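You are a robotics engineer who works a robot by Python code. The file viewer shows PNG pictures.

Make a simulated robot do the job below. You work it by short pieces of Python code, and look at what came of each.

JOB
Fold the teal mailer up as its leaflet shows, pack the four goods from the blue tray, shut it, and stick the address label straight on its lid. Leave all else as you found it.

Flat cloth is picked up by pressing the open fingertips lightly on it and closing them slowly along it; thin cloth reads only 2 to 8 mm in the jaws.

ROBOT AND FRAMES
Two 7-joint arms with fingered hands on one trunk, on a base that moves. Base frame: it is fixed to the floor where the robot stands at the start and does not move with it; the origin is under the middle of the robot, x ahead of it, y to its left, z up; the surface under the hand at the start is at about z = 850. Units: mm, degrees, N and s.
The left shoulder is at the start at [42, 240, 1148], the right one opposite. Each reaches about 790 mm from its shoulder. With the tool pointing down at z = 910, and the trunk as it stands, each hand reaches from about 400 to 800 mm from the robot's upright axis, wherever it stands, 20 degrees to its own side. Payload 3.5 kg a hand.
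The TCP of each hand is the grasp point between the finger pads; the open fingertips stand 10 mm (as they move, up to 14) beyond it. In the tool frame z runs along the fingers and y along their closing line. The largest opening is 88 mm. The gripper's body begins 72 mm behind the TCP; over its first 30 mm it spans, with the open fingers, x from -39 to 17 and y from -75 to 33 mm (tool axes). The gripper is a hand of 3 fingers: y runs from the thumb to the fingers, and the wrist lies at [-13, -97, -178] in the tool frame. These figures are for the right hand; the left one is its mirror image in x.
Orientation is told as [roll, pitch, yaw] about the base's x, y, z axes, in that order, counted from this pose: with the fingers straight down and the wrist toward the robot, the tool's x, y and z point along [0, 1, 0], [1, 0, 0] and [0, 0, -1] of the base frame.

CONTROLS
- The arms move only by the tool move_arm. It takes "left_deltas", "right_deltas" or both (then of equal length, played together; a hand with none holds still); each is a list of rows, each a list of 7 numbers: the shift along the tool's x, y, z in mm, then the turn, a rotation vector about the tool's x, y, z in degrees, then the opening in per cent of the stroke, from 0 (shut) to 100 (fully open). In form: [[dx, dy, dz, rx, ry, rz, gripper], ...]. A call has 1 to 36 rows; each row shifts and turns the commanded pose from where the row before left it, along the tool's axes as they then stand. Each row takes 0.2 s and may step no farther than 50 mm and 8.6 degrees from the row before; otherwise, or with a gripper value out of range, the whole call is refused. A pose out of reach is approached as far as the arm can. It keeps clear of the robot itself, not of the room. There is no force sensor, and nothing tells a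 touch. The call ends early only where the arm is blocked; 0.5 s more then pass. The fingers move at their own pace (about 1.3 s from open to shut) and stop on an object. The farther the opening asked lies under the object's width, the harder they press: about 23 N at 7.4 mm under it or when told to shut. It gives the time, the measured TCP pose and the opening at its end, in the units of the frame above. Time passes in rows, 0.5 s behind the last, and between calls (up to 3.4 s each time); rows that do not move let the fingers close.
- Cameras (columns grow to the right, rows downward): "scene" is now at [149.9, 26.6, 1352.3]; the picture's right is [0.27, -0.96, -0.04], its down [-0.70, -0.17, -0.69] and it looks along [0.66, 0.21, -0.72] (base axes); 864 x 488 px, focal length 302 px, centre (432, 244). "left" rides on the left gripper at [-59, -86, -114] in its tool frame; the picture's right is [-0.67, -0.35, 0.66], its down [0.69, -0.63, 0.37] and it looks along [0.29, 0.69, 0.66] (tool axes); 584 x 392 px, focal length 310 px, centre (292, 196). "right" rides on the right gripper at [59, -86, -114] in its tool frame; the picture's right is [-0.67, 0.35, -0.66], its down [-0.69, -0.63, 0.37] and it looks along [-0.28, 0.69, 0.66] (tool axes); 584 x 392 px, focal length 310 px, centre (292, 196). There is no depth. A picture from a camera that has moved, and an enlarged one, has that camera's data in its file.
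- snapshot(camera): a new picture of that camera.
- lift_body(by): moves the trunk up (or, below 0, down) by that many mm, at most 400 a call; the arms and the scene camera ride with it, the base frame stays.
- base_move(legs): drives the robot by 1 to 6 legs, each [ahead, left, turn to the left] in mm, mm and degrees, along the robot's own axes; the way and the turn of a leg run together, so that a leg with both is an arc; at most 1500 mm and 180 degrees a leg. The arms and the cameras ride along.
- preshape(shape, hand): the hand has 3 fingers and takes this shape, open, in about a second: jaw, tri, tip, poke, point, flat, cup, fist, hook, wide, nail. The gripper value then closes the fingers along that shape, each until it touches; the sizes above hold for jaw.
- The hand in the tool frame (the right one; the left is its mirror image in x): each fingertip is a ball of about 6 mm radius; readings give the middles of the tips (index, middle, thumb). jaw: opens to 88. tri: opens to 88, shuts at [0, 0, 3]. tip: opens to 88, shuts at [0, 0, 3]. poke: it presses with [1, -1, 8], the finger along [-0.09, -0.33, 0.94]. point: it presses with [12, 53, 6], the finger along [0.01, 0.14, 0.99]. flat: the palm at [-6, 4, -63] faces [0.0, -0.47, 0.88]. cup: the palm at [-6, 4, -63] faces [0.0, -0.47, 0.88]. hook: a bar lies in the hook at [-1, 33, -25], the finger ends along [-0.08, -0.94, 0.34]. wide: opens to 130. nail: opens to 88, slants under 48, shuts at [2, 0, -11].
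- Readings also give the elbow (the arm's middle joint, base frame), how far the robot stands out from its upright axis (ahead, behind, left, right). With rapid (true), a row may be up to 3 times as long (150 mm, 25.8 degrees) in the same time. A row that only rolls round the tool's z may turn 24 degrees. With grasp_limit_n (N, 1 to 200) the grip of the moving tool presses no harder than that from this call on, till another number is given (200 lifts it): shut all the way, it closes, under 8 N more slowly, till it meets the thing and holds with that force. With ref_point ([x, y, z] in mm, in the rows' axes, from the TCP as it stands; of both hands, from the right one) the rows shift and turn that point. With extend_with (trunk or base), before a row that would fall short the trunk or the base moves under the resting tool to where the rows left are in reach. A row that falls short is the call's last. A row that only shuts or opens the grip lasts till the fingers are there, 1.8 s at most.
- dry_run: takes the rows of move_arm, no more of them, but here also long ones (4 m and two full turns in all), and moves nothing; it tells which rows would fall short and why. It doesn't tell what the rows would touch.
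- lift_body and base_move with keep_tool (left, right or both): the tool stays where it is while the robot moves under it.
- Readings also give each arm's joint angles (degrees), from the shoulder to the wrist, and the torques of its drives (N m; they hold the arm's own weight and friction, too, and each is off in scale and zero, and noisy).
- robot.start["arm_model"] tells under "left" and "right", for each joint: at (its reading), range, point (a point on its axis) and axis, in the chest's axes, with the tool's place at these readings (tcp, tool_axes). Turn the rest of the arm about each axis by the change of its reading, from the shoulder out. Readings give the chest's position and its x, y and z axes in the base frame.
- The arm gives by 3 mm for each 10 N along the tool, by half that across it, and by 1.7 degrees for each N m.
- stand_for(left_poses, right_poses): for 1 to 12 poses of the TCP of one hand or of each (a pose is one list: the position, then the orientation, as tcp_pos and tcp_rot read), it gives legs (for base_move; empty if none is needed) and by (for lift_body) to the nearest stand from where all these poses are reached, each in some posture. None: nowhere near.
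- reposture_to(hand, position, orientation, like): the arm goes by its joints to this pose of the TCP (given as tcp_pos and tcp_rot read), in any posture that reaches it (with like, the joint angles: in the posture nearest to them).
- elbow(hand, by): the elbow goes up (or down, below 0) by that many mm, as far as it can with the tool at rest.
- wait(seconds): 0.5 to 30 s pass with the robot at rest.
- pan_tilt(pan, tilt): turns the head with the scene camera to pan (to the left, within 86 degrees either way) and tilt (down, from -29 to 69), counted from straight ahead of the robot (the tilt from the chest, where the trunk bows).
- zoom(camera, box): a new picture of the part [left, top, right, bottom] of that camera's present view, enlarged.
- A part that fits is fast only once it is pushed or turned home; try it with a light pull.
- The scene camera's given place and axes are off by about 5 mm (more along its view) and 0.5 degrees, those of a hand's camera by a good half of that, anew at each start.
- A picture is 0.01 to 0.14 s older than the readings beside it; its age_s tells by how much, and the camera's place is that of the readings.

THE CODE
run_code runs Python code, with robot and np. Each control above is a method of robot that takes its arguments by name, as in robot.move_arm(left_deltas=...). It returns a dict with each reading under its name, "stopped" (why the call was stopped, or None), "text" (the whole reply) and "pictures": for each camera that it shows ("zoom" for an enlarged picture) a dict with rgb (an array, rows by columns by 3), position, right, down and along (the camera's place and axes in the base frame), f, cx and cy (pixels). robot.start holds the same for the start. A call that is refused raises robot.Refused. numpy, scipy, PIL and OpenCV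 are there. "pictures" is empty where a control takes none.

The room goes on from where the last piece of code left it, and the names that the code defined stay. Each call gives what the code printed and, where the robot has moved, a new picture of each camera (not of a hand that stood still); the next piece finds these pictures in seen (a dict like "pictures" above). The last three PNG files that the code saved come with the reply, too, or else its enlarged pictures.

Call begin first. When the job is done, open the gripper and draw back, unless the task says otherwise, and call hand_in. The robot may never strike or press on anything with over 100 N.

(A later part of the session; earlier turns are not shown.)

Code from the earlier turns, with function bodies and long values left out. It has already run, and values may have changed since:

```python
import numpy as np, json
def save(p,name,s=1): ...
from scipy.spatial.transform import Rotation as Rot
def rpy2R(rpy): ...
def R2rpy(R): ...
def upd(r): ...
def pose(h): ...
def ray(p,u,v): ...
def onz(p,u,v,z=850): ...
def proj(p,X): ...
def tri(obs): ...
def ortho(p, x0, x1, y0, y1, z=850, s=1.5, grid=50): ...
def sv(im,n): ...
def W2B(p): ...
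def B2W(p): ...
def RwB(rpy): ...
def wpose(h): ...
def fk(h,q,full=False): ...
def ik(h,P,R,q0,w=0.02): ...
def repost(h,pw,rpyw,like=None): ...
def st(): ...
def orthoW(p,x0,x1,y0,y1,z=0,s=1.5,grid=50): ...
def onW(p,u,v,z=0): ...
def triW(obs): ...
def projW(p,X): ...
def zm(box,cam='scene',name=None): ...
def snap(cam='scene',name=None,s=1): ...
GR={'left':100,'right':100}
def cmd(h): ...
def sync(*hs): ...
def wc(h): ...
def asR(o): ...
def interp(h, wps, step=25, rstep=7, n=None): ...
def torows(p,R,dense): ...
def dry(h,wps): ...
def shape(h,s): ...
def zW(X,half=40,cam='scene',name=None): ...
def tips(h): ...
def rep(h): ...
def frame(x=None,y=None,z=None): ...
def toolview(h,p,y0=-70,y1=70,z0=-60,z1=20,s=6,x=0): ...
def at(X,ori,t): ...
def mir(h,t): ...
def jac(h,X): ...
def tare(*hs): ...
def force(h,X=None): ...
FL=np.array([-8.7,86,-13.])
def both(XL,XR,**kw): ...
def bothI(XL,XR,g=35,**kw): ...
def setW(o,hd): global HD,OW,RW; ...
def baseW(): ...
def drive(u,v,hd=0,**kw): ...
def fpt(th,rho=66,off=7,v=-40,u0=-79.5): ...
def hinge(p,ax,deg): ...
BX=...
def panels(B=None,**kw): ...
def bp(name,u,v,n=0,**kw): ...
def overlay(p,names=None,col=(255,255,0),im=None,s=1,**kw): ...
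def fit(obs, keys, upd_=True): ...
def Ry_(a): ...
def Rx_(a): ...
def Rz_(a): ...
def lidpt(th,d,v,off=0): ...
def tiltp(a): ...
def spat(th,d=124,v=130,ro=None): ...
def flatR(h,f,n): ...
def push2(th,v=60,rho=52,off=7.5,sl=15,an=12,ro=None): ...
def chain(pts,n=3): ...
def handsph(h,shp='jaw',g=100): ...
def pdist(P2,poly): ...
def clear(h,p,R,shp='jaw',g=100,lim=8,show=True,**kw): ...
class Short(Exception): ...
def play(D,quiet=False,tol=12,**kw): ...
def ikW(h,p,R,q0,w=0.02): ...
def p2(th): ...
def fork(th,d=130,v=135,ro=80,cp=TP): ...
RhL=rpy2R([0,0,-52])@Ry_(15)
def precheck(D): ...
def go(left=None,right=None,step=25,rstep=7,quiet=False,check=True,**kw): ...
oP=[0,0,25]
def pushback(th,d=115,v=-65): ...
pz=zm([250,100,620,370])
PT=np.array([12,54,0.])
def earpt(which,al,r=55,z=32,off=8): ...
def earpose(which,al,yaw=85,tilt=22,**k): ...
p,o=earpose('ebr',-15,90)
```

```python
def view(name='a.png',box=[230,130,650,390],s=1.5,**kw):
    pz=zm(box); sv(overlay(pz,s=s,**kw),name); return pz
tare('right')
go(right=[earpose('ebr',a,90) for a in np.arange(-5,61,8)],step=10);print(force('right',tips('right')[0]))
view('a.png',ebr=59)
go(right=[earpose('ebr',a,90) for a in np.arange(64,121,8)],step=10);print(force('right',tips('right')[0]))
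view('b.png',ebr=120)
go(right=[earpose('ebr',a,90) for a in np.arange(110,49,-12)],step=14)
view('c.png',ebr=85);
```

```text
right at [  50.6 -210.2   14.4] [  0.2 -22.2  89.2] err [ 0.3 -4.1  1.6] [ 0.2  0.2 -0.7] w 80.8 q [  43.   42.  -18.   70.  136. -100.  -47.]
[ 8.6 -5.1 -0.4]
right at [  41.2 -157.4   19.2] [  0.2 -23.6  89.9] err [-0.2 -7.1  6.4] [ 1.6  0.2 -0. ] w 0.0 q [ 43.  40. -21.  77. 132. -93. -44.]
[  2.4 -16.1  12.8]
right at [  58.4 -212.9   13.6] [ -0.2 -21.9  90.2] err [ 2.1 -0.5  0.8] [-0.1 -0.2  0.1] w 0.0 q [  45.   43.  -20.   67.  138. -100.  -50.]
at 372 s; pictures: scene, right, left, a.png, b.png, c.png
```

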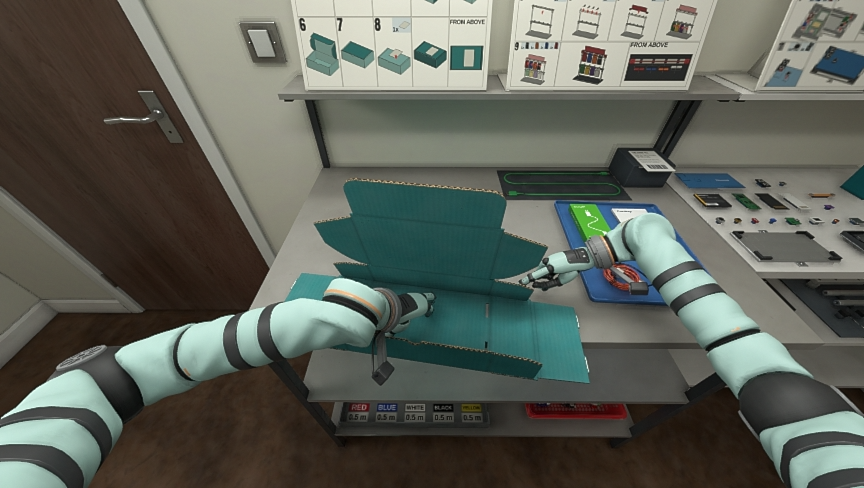

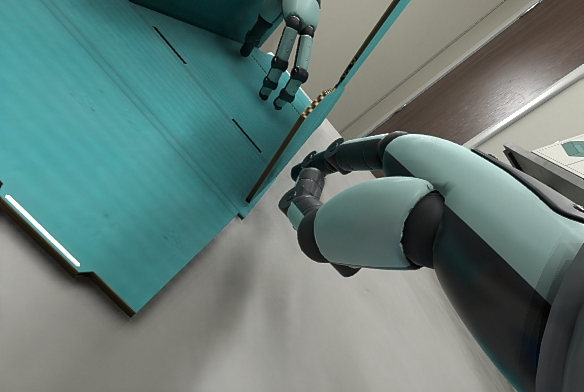

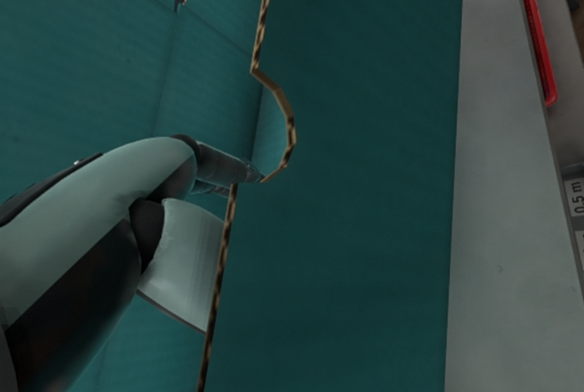

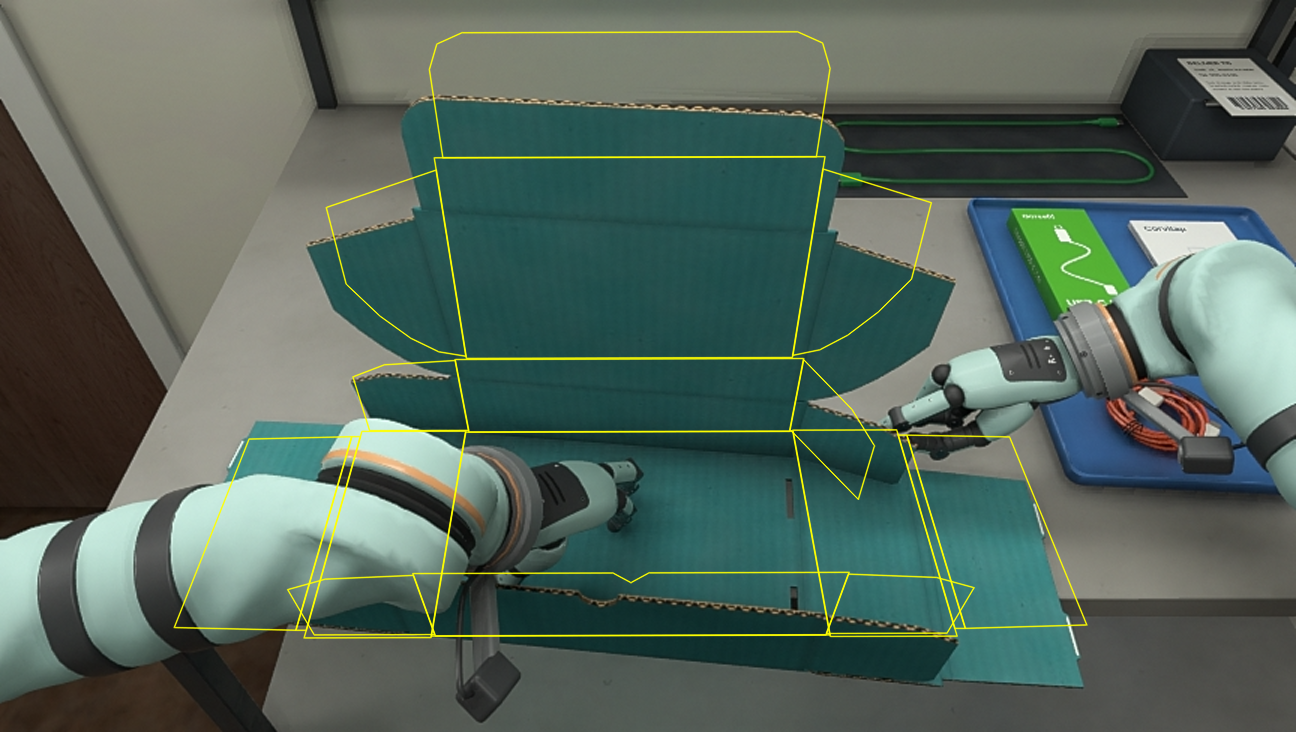

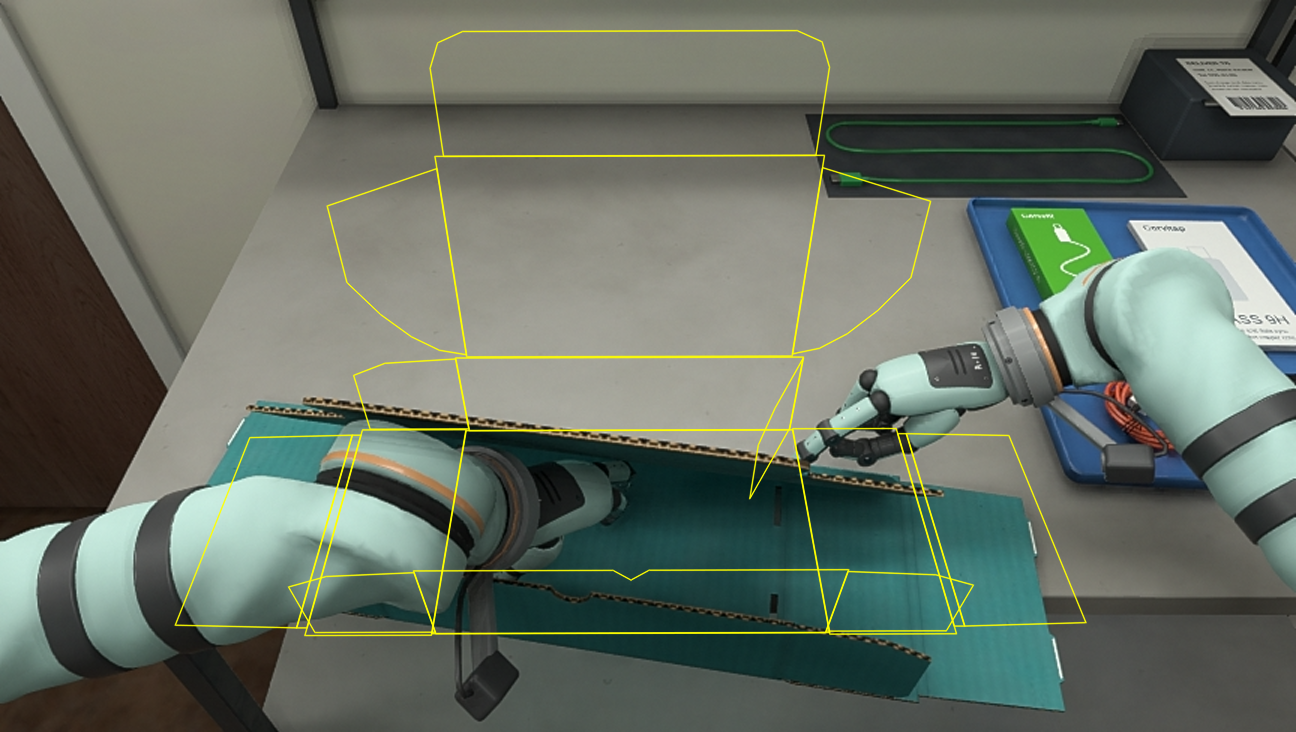

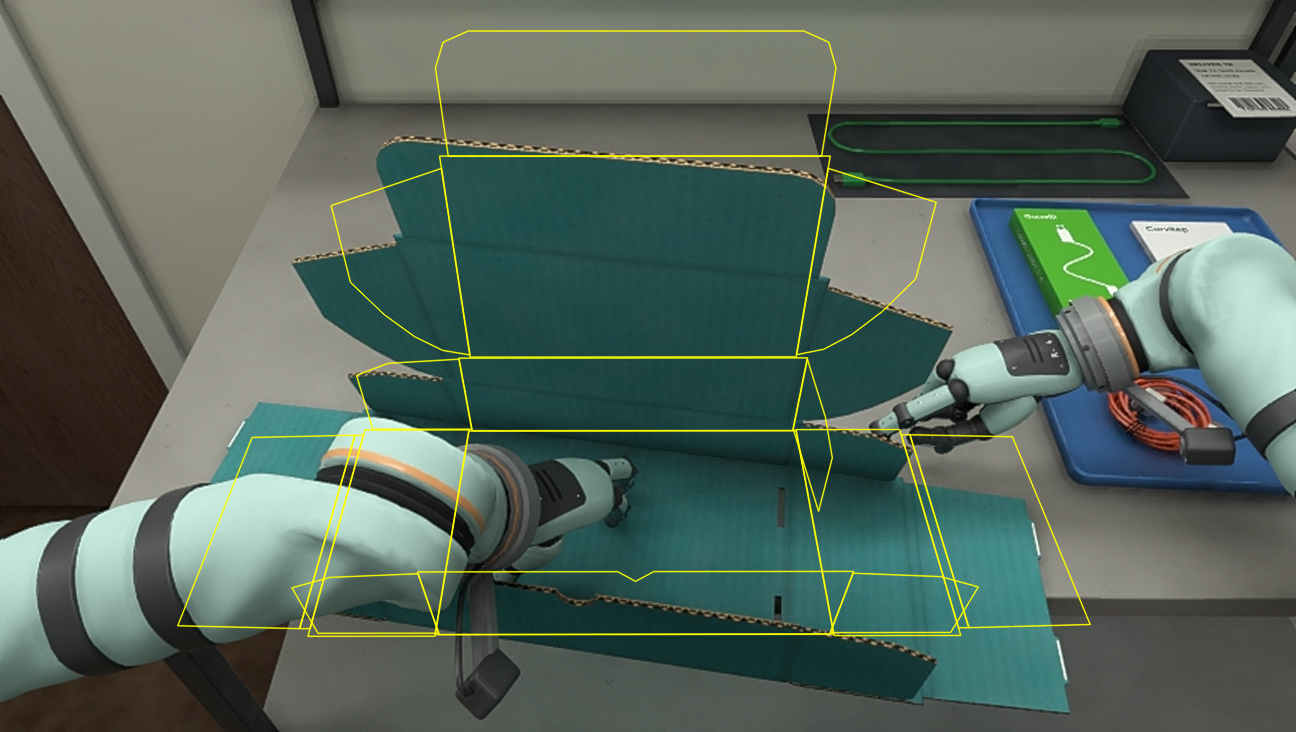

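```python
p,R=wc('right');go(right=[(p+[25,-25,0],None),(p+[25,-70,30],None),(p+[0,-90,100],None)],step=20)
pz=zm([230,130,650,390]);save(pz,'b.png',1.5)
k=1/1.5
obs=[(pz,'ir',-74,-285,1068*k,712*k),(pz,'ir',74,-285,1027*k,499*k),(pz,'il',74,285,258*k,403*k),(pz,'lid',313,-113,826*k,277*k),(pz,'lid',313,113,394*k,234*k),(pz,'b',157,-121,803*k,421*k),(pz,'b',157,121,442*k,378*k)]
fit(obs,['u','v','yaw','b','lid'])
sv(overlay(pz,s=1.5),'a.png')
```

```text
right at [  55.8 -303.4  114. ] [ -0.3 -21.8  90.2] err [-0.5 -1.1  1.2] [-0.2 -0.3  0.1] w 0.0 q [  50.   56.  -17.   64.  156. -116.  -40.]
Traceback (most recent call last):
  File "code69", line 5, in <module>
    fit(obs,['u','v','yaw','b','lid'])
    ~~~^^^^^^^^^^^^^^^^^^^^^^^^^^^^^^^
  File "code34", line 38, in fit
    s=least_squares(f,[BX[k] for k in keys])
  File "code34", line 37, in f
    kw=dict(zip(keys,x));return np.concatenate([(projW(p,bp(n,u,v,**kw))-[a,b])/p['f']*np.linalg.norm(W2B(bp(n,u,v))-p['position']) for p,n,u,v,a,b in obs])
                                                         ~~^^^^^^^^^^^^
TypeError: bp() got multiple values for argument 'u'
at 377 s; pictures: scene, right, b.png
```

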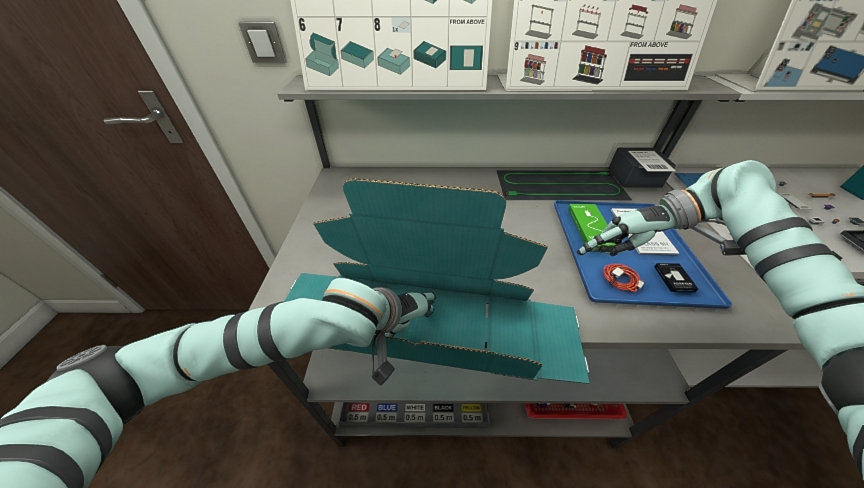

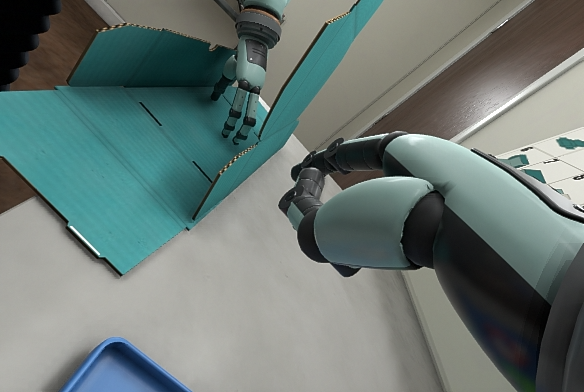

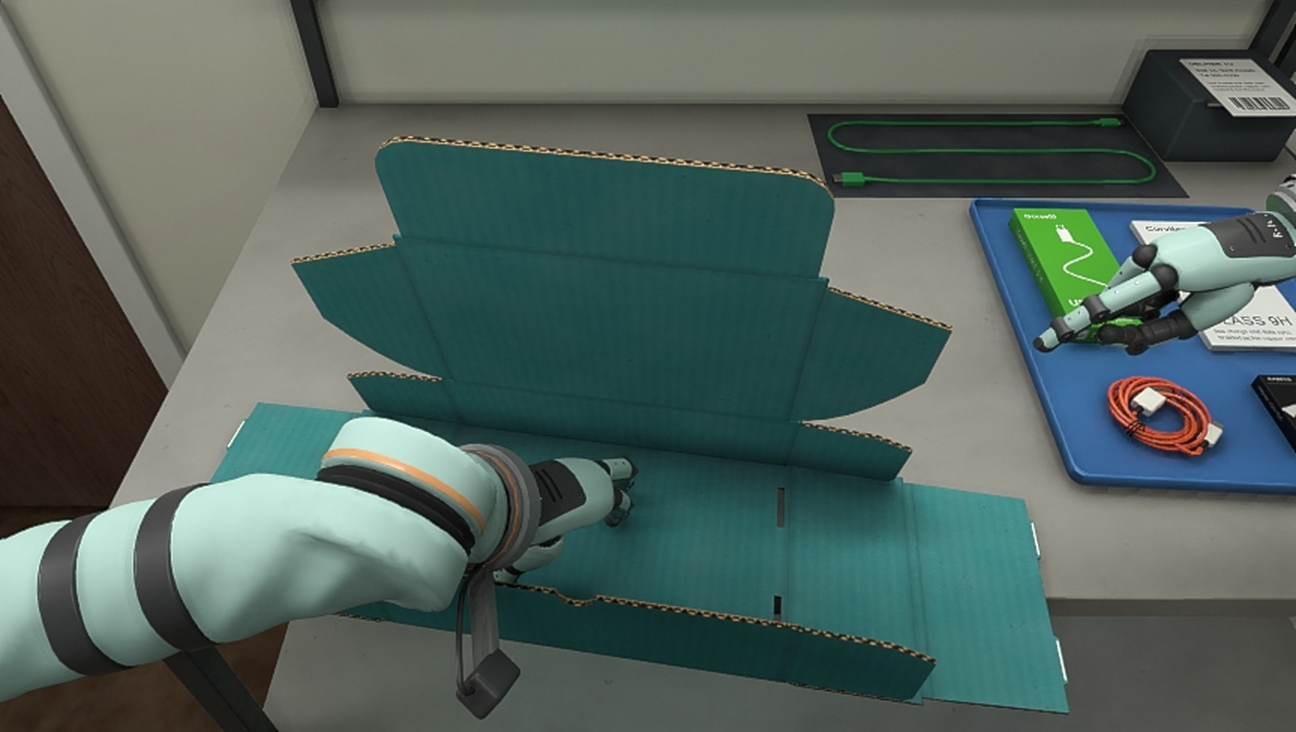

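```python
def bp(name,a_,b_,n=0,**kw):
    T=panels(**kw)[name][0]; return (T@np.array([a_,b_,n,1.]))[:3]
pr=snap('right')
obs+= [(pr,'ir',74,-285,122,276),(pr,'ebr',82,-195.5,192,219),(pr,'efr',-140,-195.5,97,30),(pz,'efr',-140,-195.5,935*k,661*k),(pz,'ebr',140,-195.5,911*k,450*k)]
fit(obs,['u','v','yaw','b','lid','ebr','f'])
sv(overlay(pz,s=1.5),'a.png');sv(overlay(pr,s=2),'b.png')
```

```text
{'u': -11.3, 'v': 19.4, 'yaw': -8.7, 'b': 104.8, 'lid': -2.0, 'ebr': 3.8, 'f': 85.7} res mm [-0.4  2.5 -3.7  1.7  0.8  1.   1.6  0.3  0.3 -0.2 -1.1 -0.5  0.7 -0.5
  2.4  1.  -0.6  2.8  1.   2.   1.   2.   0.9  1.2]
at 379 s; pictures: a.png, b.png
```

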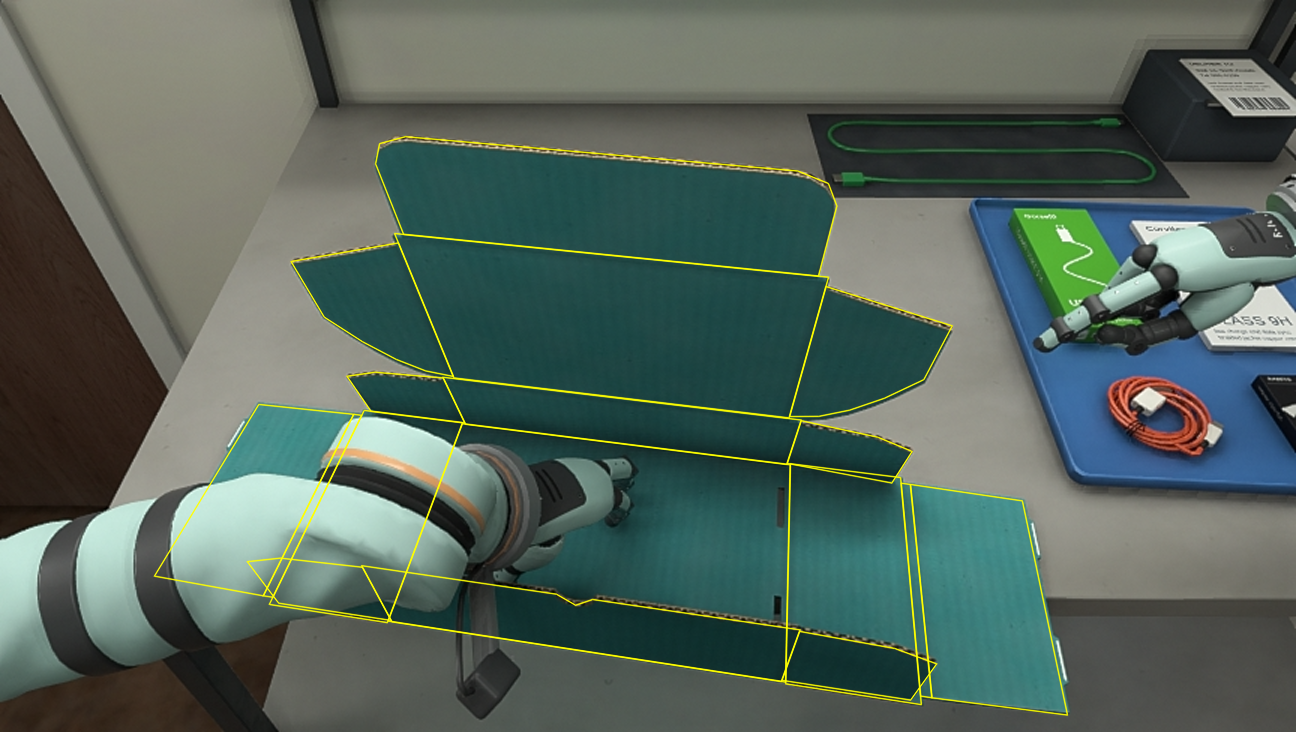

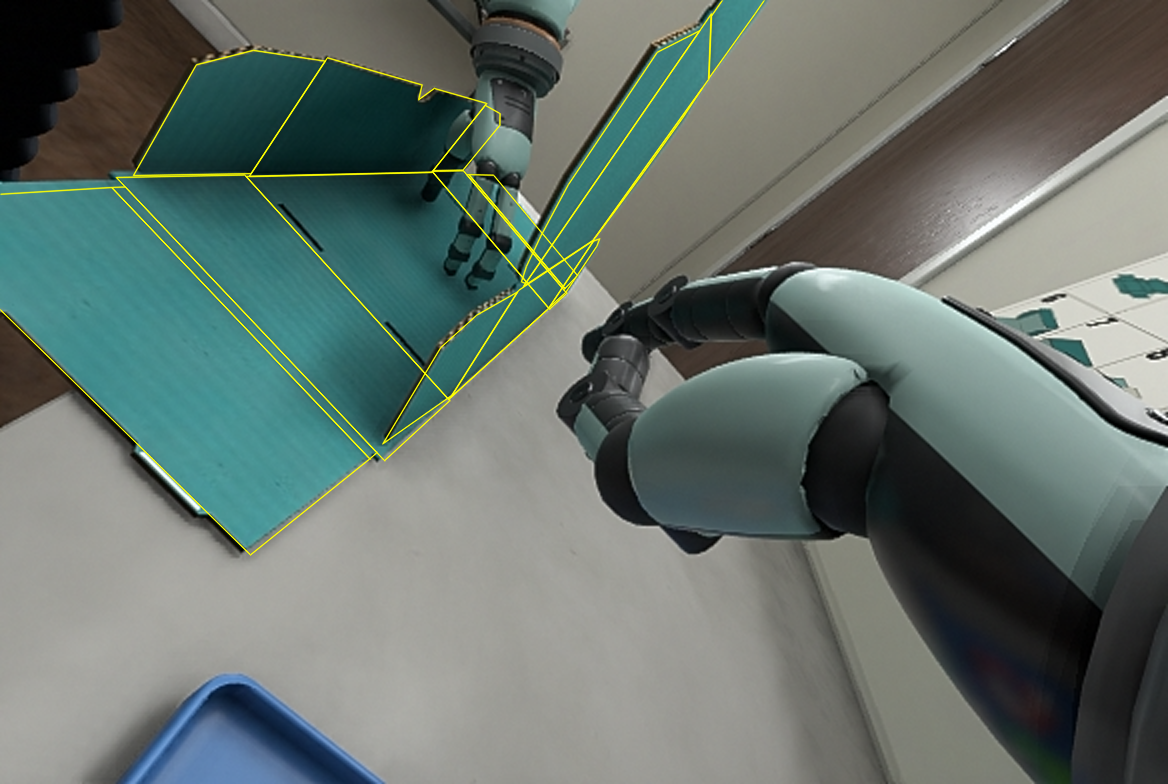

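```python
o=[0,-15,55]
X0=bp('floor',-80,-105)+[-14,0,6];print(X0)
clear('right',at(X0,o,PT),o,'point',lim=15)
go(left=[([-20,45,7.5],None)],step=5);print(force('left'))
go(right=[([-80,-300,130],[0,-15,70]),(at(X0+[-25,0,110],o,PT),o),(at(X0+[-10,0,0],o,PT),o)],step=25);tare('right')
go(right=[(at(X0+[28,0,0],o,PT),o)],step=4);print(force('right'),force('left'))
view('a.png',u=-4,v=16,yaw=0);
```

```text
[-120.3  -72.3    7. ]
{'index-floor': 8, 'index-f': 6, 'index-efr': 8, 'palm-efr': 0, 'middle-efr': -1, 'index-sr': 15}
left at [-19.9  45.3  14.9] [ 15.1  -1.3 -52. ] err [0.1 0.3 7.4] [-1.  -0.9  0. ] w 76.9 q [ 55.  40. -57. 119.  57. -86.  50.]
[ 5.2  0.3 14.5]
right hand would fall short: row 12, 13, 14 (row 12: joint 4 at its end (1 is at the shoulder); short by 13.0 mm and 1.0 degrees; another posture of the arm reaches the last pose; with extend_with the robot looks for a place from which the rows are in reach)
right fingertips at the last pose, as now bent (base frame): [[150.0, 466.0, 856.0], [140.0, 396.0, 889.0], [134.0, 439.0, 872.0]]
Traceback (most recent call last):
  File "code71", line 5, in <module>
    go(right=[([-80,-300,130],[0,-15,70]),(at(X0+[-25,0,110],o,PT),o),(at(X0+[-10,0,0],o,PT),o)],step=25);tare('right')
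    ~~^^^^^^^^^^^^^^^^^^^^^^^^^^^^^^^^^^^^^^^^^^^^^^^^^^^^^^^^^^^^^^^^^^^^^^^^^^^^^^^^^^^^^^^^^^^^^^^^^^^
  File "code65", line 11, in go
    if check and max(len(v) for v in D.values())>1: precheck(D)
                                                    ~~~~~~~~^^^
  File "code65", line 6, in precheck
    if 'every row is in reach' not in t or 'short' in t: print(t); raise Short('dry')
                                                                   ^^^^^^^^^^^^^^^^^^
Short: dry
at 383 s; pictures: scene
```

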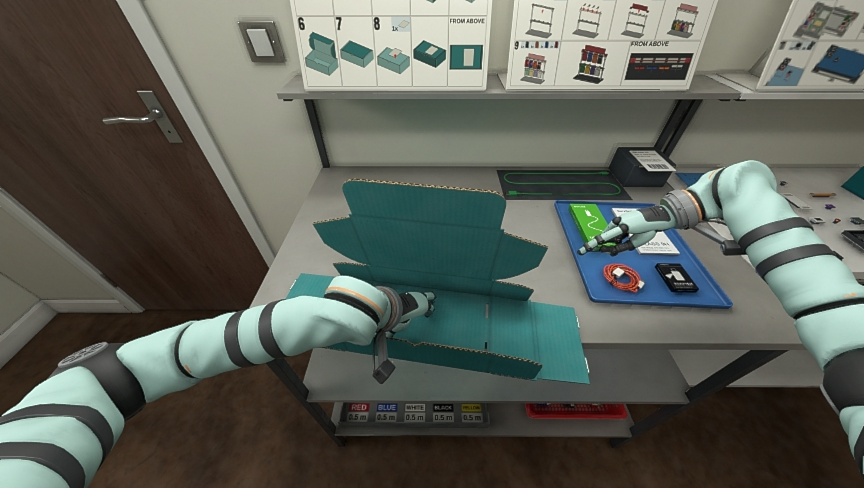

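```python
rep('left');print(tips('left'))
pr=snap('right');u,v=projW(pr,[-20,45,20]);zm([u-75,v-60,u+75,v+40],'right','a.png')
go(left=[([-20,45,12],None)],step=5);print(force('left'));rep('left');print(tips('left'))
```

```text
cmd [-20.   45.    7.5] at [-19.9  45.3  14.9] [ 15.1  -1.3 -52. ] tips [ -6.4  38.    3.8   8.9  50.    2.8   0.4 -50.4   0.6] tz [10.4 15.6 13.3] tq [ 5.   0.8 -0.6  1.7  1.9  0.2 -0.1]
[[ -0.5  12.   10.4]
 [ 18.2  11.6  15.6]
 [-50.5  85.3  13.3]]
left at [-21.3  44.7  13.2] [ 15.   -0.4 -52.1] err [-1.3 -0.3  1.2] [-0.3 -0.2 -0.1] w 77.4 q [ 55.  40. -58. 119.  58. -87.  50.]
[ 1.5 -0.4  4. ]
cmd [-20.  45.  12.] at [-21.3  44.7  13.2] [ 15.   -0.4 -52.1] tips [ -5.4  39.6   3.3   8.9  50.    2.8   0.4 -50.4   0.6] tz [ 8.9 13.1 12.4] tq [ 8.8  1.3  3.9  2.9  0.3  0.  -0. ]
[[ -0.4  10.8   8.9]
 [ 16.7  11.   13.1]
 [-51.9  84.8  12.4]]
at 386 s; pictures: scene, a.png
```

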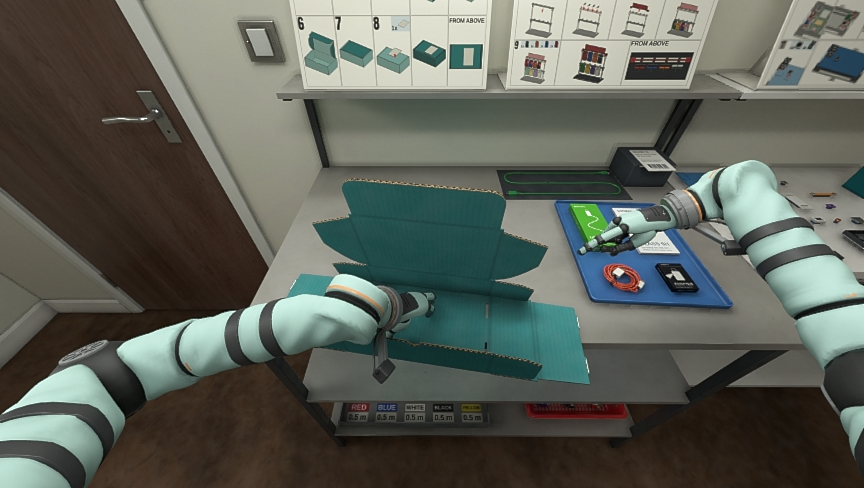

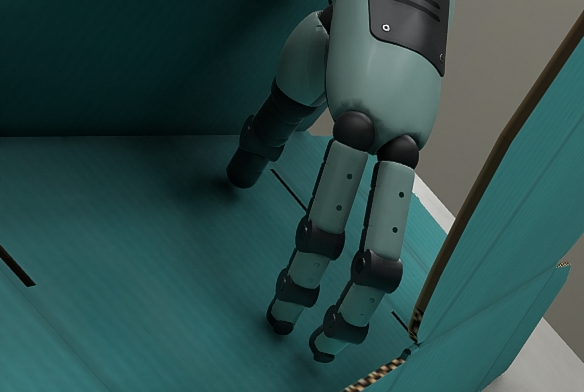

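```python
o=[0,0,75]
X0=bp('ir',-75,-250)+[-8,0,-7];print(X0)
clear('right',at(X0,o,PT),o,'point',lim=15)
go(right=[([-80,-330,130],[0,-5,80]),(at(X0+[-15,0,90],o,PT),o),(at(X0+[-15,0,0],o,PT),o)],step=25);tare('right')
go(right=[(at(X0+[20,0,0],o,PT),o)],step=4);print(force('right'),force('left'))
view('a.png',u=-11,v=19,yaw=-4);
```

```text
[-131.3 -216.4   -6. ]
{'thumb-ir': 14, 'index-ir': 0, 'middle-ir': 12}
right at [-148.5 -273.5   -6.9] [-0.2 -0.2 75. ] err [ 0.1 -1.9 -0.9] [ 0.1 -0.2 -0. ] w 0.0 q [ -1.  66.  -4. 126. 110. -77. -23.]
right at [-111.  -272.3   -6. ] [-0.2 -0.1 75. ] err [ 2.7 -0.7  0. ] [ 0.  -0.2 -0. ] w 0.0 q [  8.  65.  -9. 120. 112. -79. -23.]
[ 0.2  0.4 -1.6] [ 1.  -0.4  3.9]
at 396 s; pictures: scene, right, a.png
```

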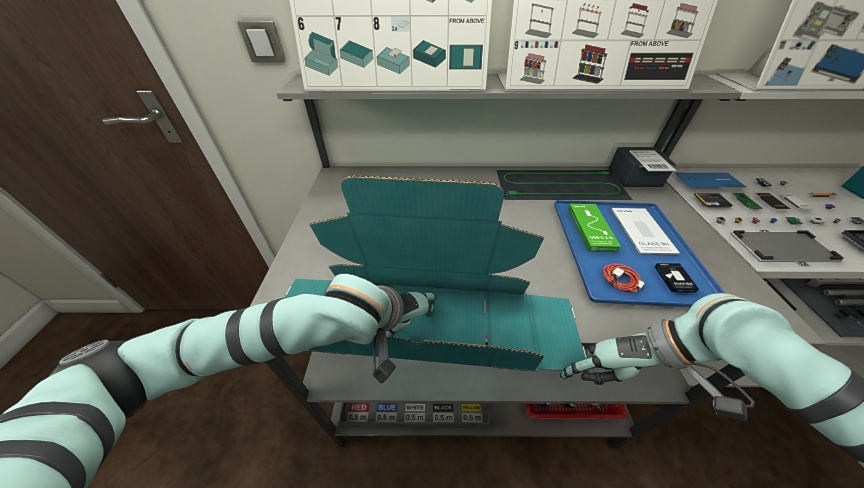

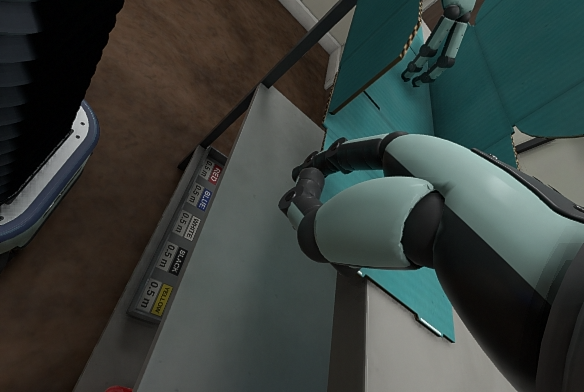

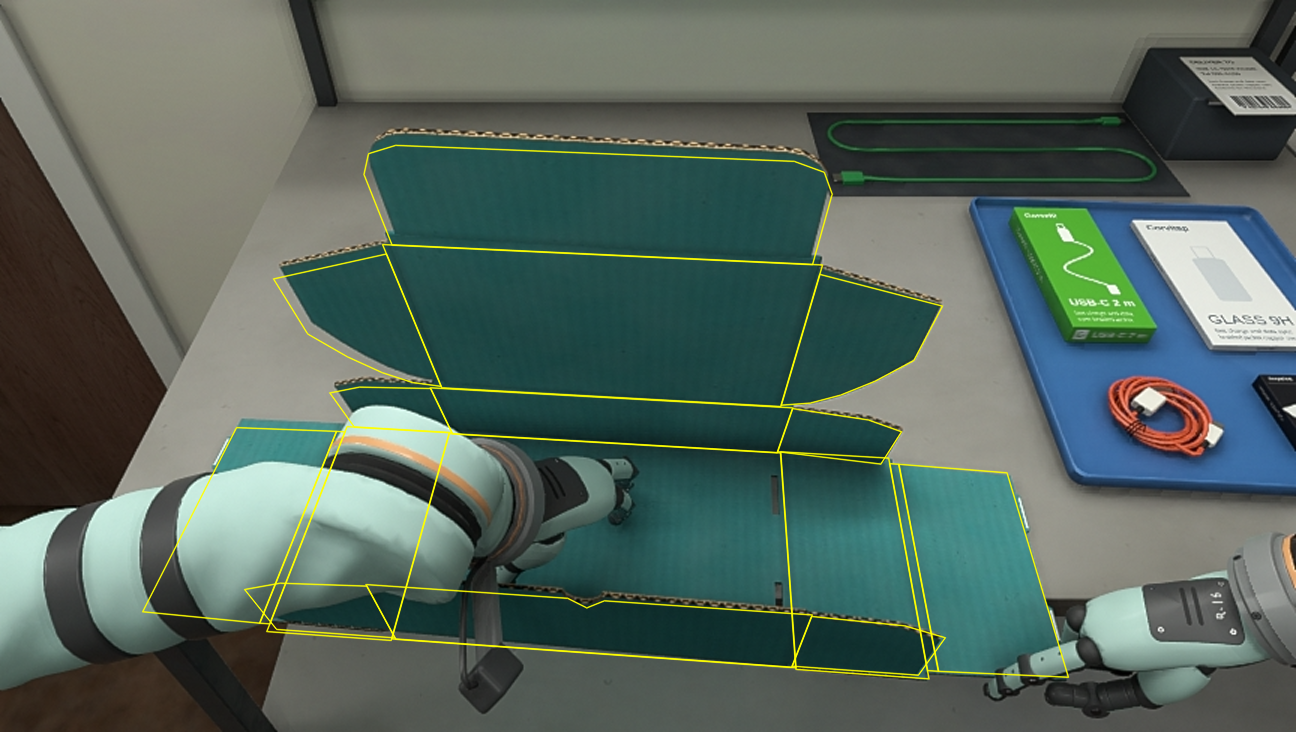

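```python
go(right=[(at(X0+[42,0,0],o,PT),o)],step=4)
go(right=[(at(X0+[20,0,0],o,PT),o),(at(X0+[10,-60,110],o,PT),o)],step=20,quiet=True)
go(left=[([-22,45,30],None),([-38,45,110],None),([-90,150,150],None)],step=20,quiet=True)
shape('left','jaw')
pz=view('a.png',u=-4,v=19,yaw=0);save(pz,'b.png',1.5)
```

```text
right at [ -91.8 -271.2   -6.2] [-0.2 -0.2 75.1] err [-0.1  0.4 -0.2] [ 0.1 -0.2  0.1] w 0.0 q [ 13.  64. -11. 116. 112. -81. -23.]
at 408 s; pictures: scene, right, left, a.png, b.png
```

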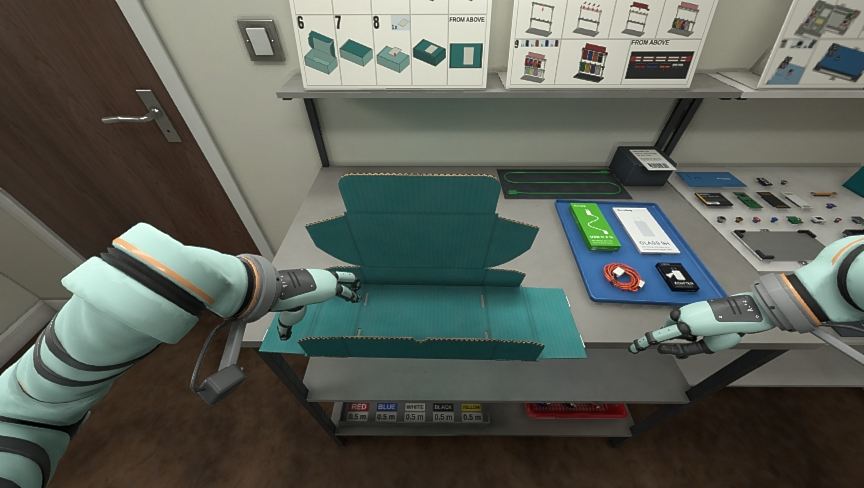

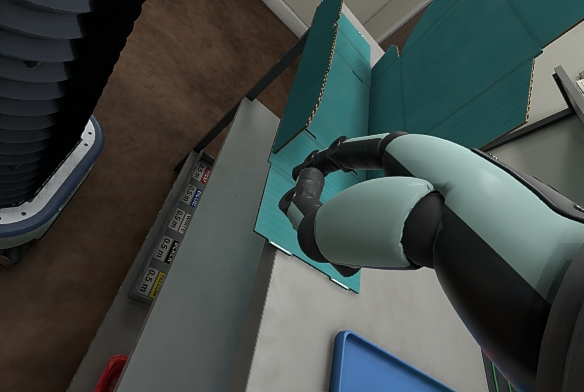

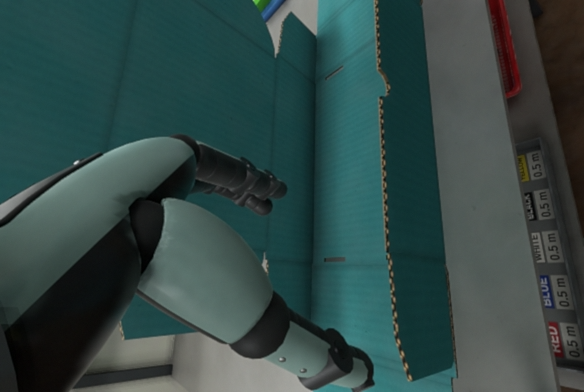

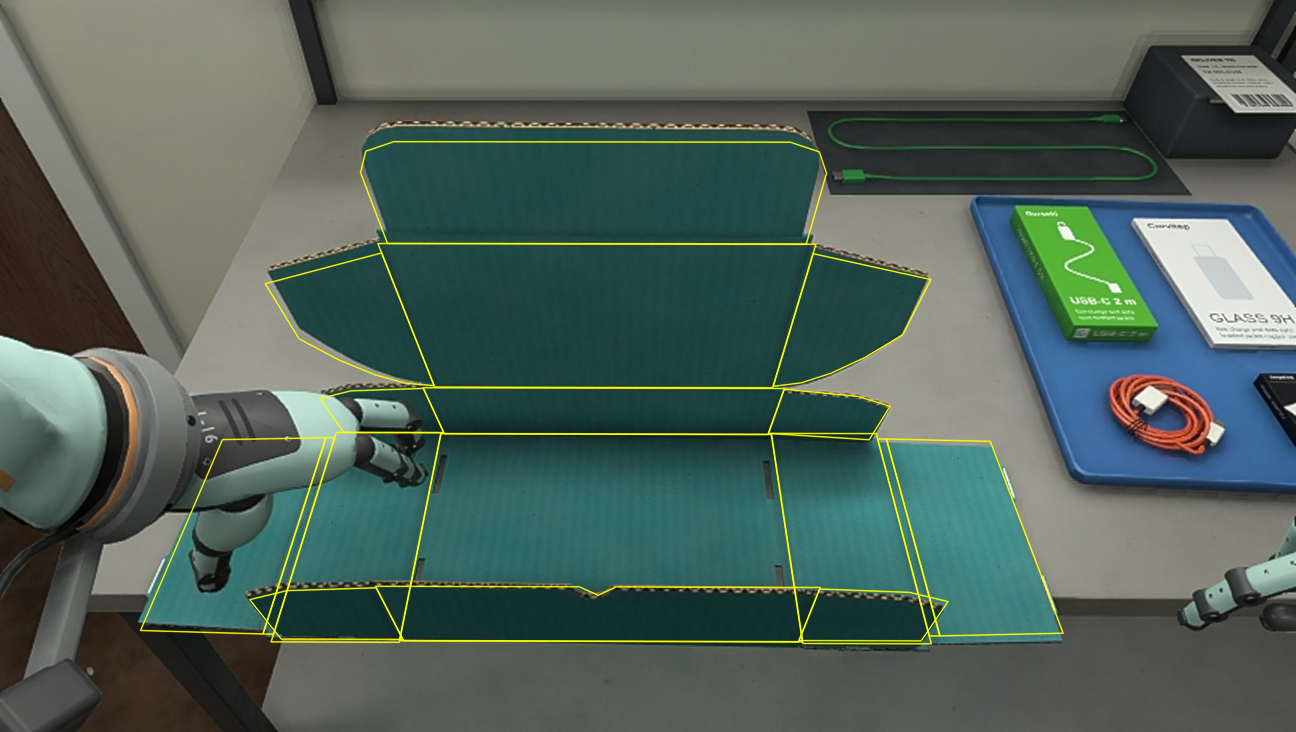

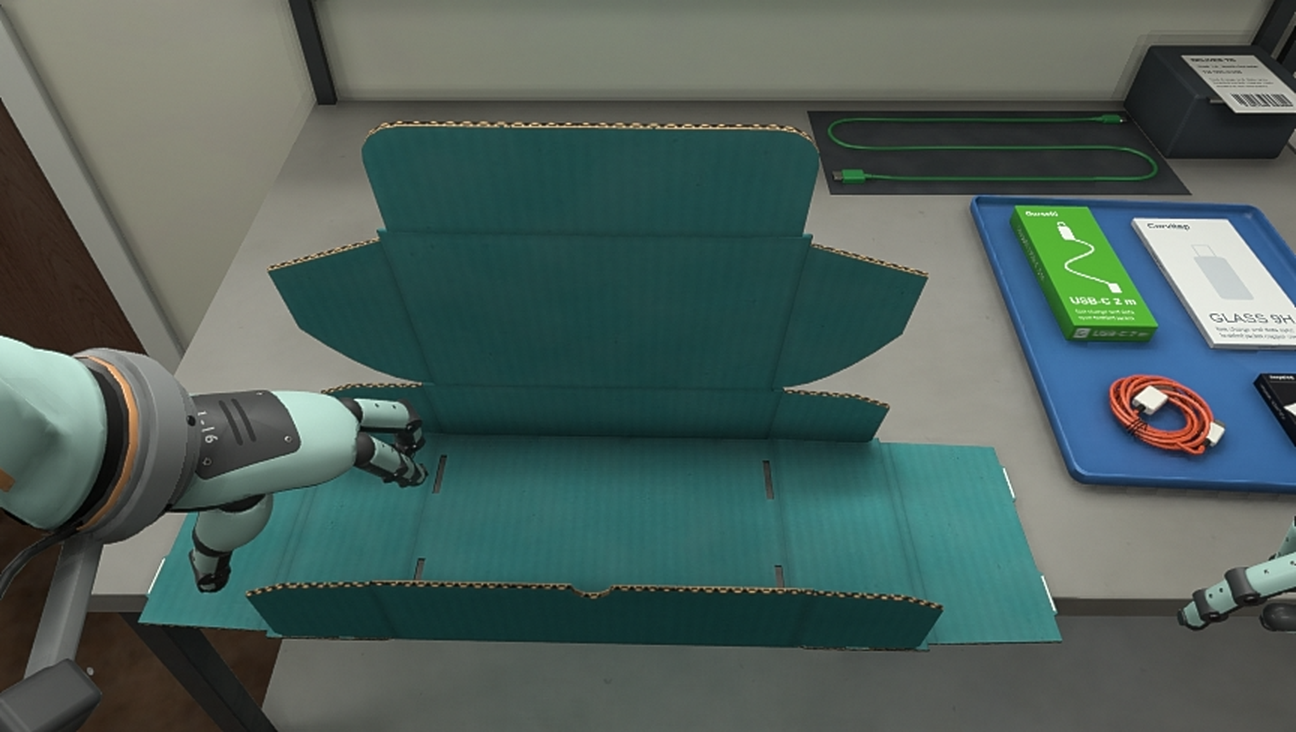

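```python
obs=[(pz,'ir',-74,-285,1061*k,641*k),(pz,'ir',74,-285,994*k,447*k),(pz,'il',-74,285,138*k,623*k),(pz,'lid',313,-113,812*k,234*k),(pz,'lid',313,113,378*k,230*k),(pz,'b',157,-121,784*k,389*k),(pz,'b',157,121,421*k,384*k),(pz,'efr',-140,-195.5,941*k,607*k),(pz,'efl',-140,195.5,248*k,593*k),(pz,'sr',81,-202,878*k,440*k)]
fit(obs,['u','v','yaw','b','lid','f'])
def holdpose(h,u,v,yaw,lean=0,pen=0):
    # lean>0: wrist away from camera side (toward +u for yaw +-90)
    R=rpy2R([0,0,yaw])@Ry_(lean if h=='right' else -lean)
    t=np.array([mir(h,x) for x in ([5.6,49,2],[-9,50,2.6],[0,-50,1])])
    for _ in range(3):
        z=(t@R.T)[:,2];d=min(z[0],z[1])-z[2]
        ax=np.cross(R[:,1],[0,0,1]);ax/=np.linalg.norm(ax)
        R=Rot.from_rotvec(ax*(-d/100)).as_matrix()@R
    z=(t@R.T)[:,2]
    return (np.array([u,v,9.8-pen-z[2]]),R)
for ln,b,ld in ((-16,103,-2),(0,92,-5),(10,86,-8),(18,82,-10)):
    p,R=holdpose('left',10,25,-88,ln);print(ln,p,R2rpy(R),p+R@[13,-97,-178]);clear('left',p,R,b=b,lid=ld,ebr=130 if ln>5 else 0)
p,R=holdpose('left',10,25,-88,-16)
for dz,du in ((40,-10),(90,-25),(110,-40)): clear('left',p+[du,0,dz],R,lim=12)
print(dry('left',[(p+[-40,0,110],R),(p,R),holdpose('left',10,25,-88,18)]))
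```

```text
{'u': -4.6, 'v': 20.9, 'yaw': -1.1, 'b': 103.6, 'lid': -3.3, 'f': 86.9} res mm [ 0.2  0.9 -1.6  0.6  0.4  0.3  0.2  0.5  0.4 -0.4 -0.2  0.4  1.2 -0.1
  1.4 -0.4 -1.2 -0.4 -0.8 -1.3]
-16 [10. 25. 12.] [ 16.   -1.4 -88. ] [-30.1 125.  184.2]
{'thumb-floor': 1, 'index-floor': 1, 'middle-floor': 5, 'cam-f': 8, 'thumb-TABLE': 3, 'index-TABLE': 3, 'middle-TABLE': 7}
0 [10.  25.  11.6] [  0.   -0.9 -88. ] [ 19.5 125.2 188. ]
{'thumb-floor': 1, 'index-floor': 1, 'middle-floor': 1, 'thumb-TABLE': 3, 'index-TABLE': 3, 'middle-TABLE': 3}
10 [10.  25.  12.4] [-10.   -1.8 -88. ] [ 50.1 128.8 182.3]
{'thumb-floor': 1, 'index-floor': 4, 'middle-floor': 1, 'thumb-TABLE': 3, 'index-TABLE': 6, 'middle-TABLE': 3}
18 [10.  25.  12.9] [-18.   -2.5 -88. ] [ 73.7 131.3 173.8]
{'thumb-floor': 1, 'index-floor': 6, 'middle-floor': 1, 'wrist-lid': 0, 'flange-lid': 8, 'wrist-dl': 0, 'thumb-TABLE': 3, 'index-TABLE': 8, 'middle-TABLE': 3}
{}
{}
{}
every row is in reach
left fingertips at the last pose, as now bent (base frame): [[274.0, 540.0, 865.0], [287.0, 543.0, 859.0], [258.0, 639.0, 860.0]]
at 410 s; pictures: scene
```

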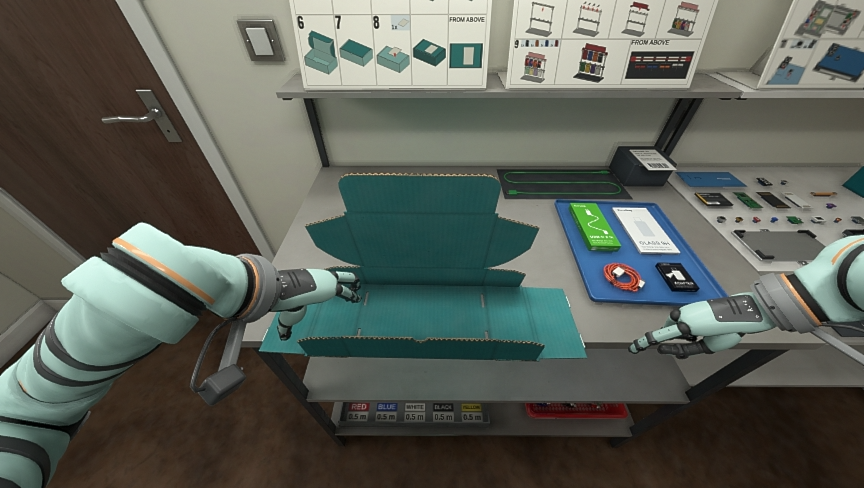

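```python
p,R=holdpose('left',15,25,-88,-12)
clear('left',p,R,lim=12)
go(left=[(p+[-60,40,125],R,100),(p+[-40,0,110],R),(p+[-10,0,45],R),(p+[0,0,12],R)],step=20);tare('left')
go(left=[holdpose('left',15,25,-88,-12,4)],step=4);print(force('left'))
go(left=[holdpose('left',15,25,-88,a,5) for a in np.arange(-8,17,4)]);rep('left');print(tips('left'))
pr=snap('right');sv(overlay(pr,s=2,b=84,lid=-10),'b.png')
view('a.png',b=84,lid=-10);
```

```text
{'thumb-floor': 1, 'index-floor': 1, 'middle-floor': 4, 'wrist-lid': 7, 'wrist-dl': 8, 'thumb-TABLE': 3, 'index-TABLE': 3, 'middle-TABLE': 6}
left at [12.7 27.  23. ] [ 12.   -1.2 -88.2] err [-2.3  2.  -0.9] [ 0.   0.  -0.2] w 81.0 q [  42.   13.  -20.  100.   84. -108.  -13.]
left at [14.6 26.2 10.4] [ 12.   -1.1 -88.2] err [-0.4  1.2  2.5] [ 0.1  0.  -0.2] w 81.3 q [  41.   13.  -20.   98.   82. -106.  -15.]
[-0.6  0.1  5.2]
left at [16.8 25.2 12.9] [-15.6  -2.8 -87.9] err [1.8 0.2 5.1] [-0.5 -0.4  0.1] w 78.8 q [  53.   14.  -19.   73.  109. -117.   -4.]
cmd [15.  25.   7.8] at [16.8 25.2 12.9] [-15.6  -2.8 -87.9] tips [ -6.1  48.8   2.3   8.3  50.1   3.6  -1.1 -47.8   0.9] tz [14.7  9.7 10. ] tq [ 6.6  0.5 -1.4  2.6 -0.4 -1.1 -0.1]
[[ 12.1 -23.8  14.7]
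 [ 25.7 -24.9   9.7]
 [ 13.8  72.8  10. ]]
at 421 s; pictures: scene, left, b.png, a.png
```

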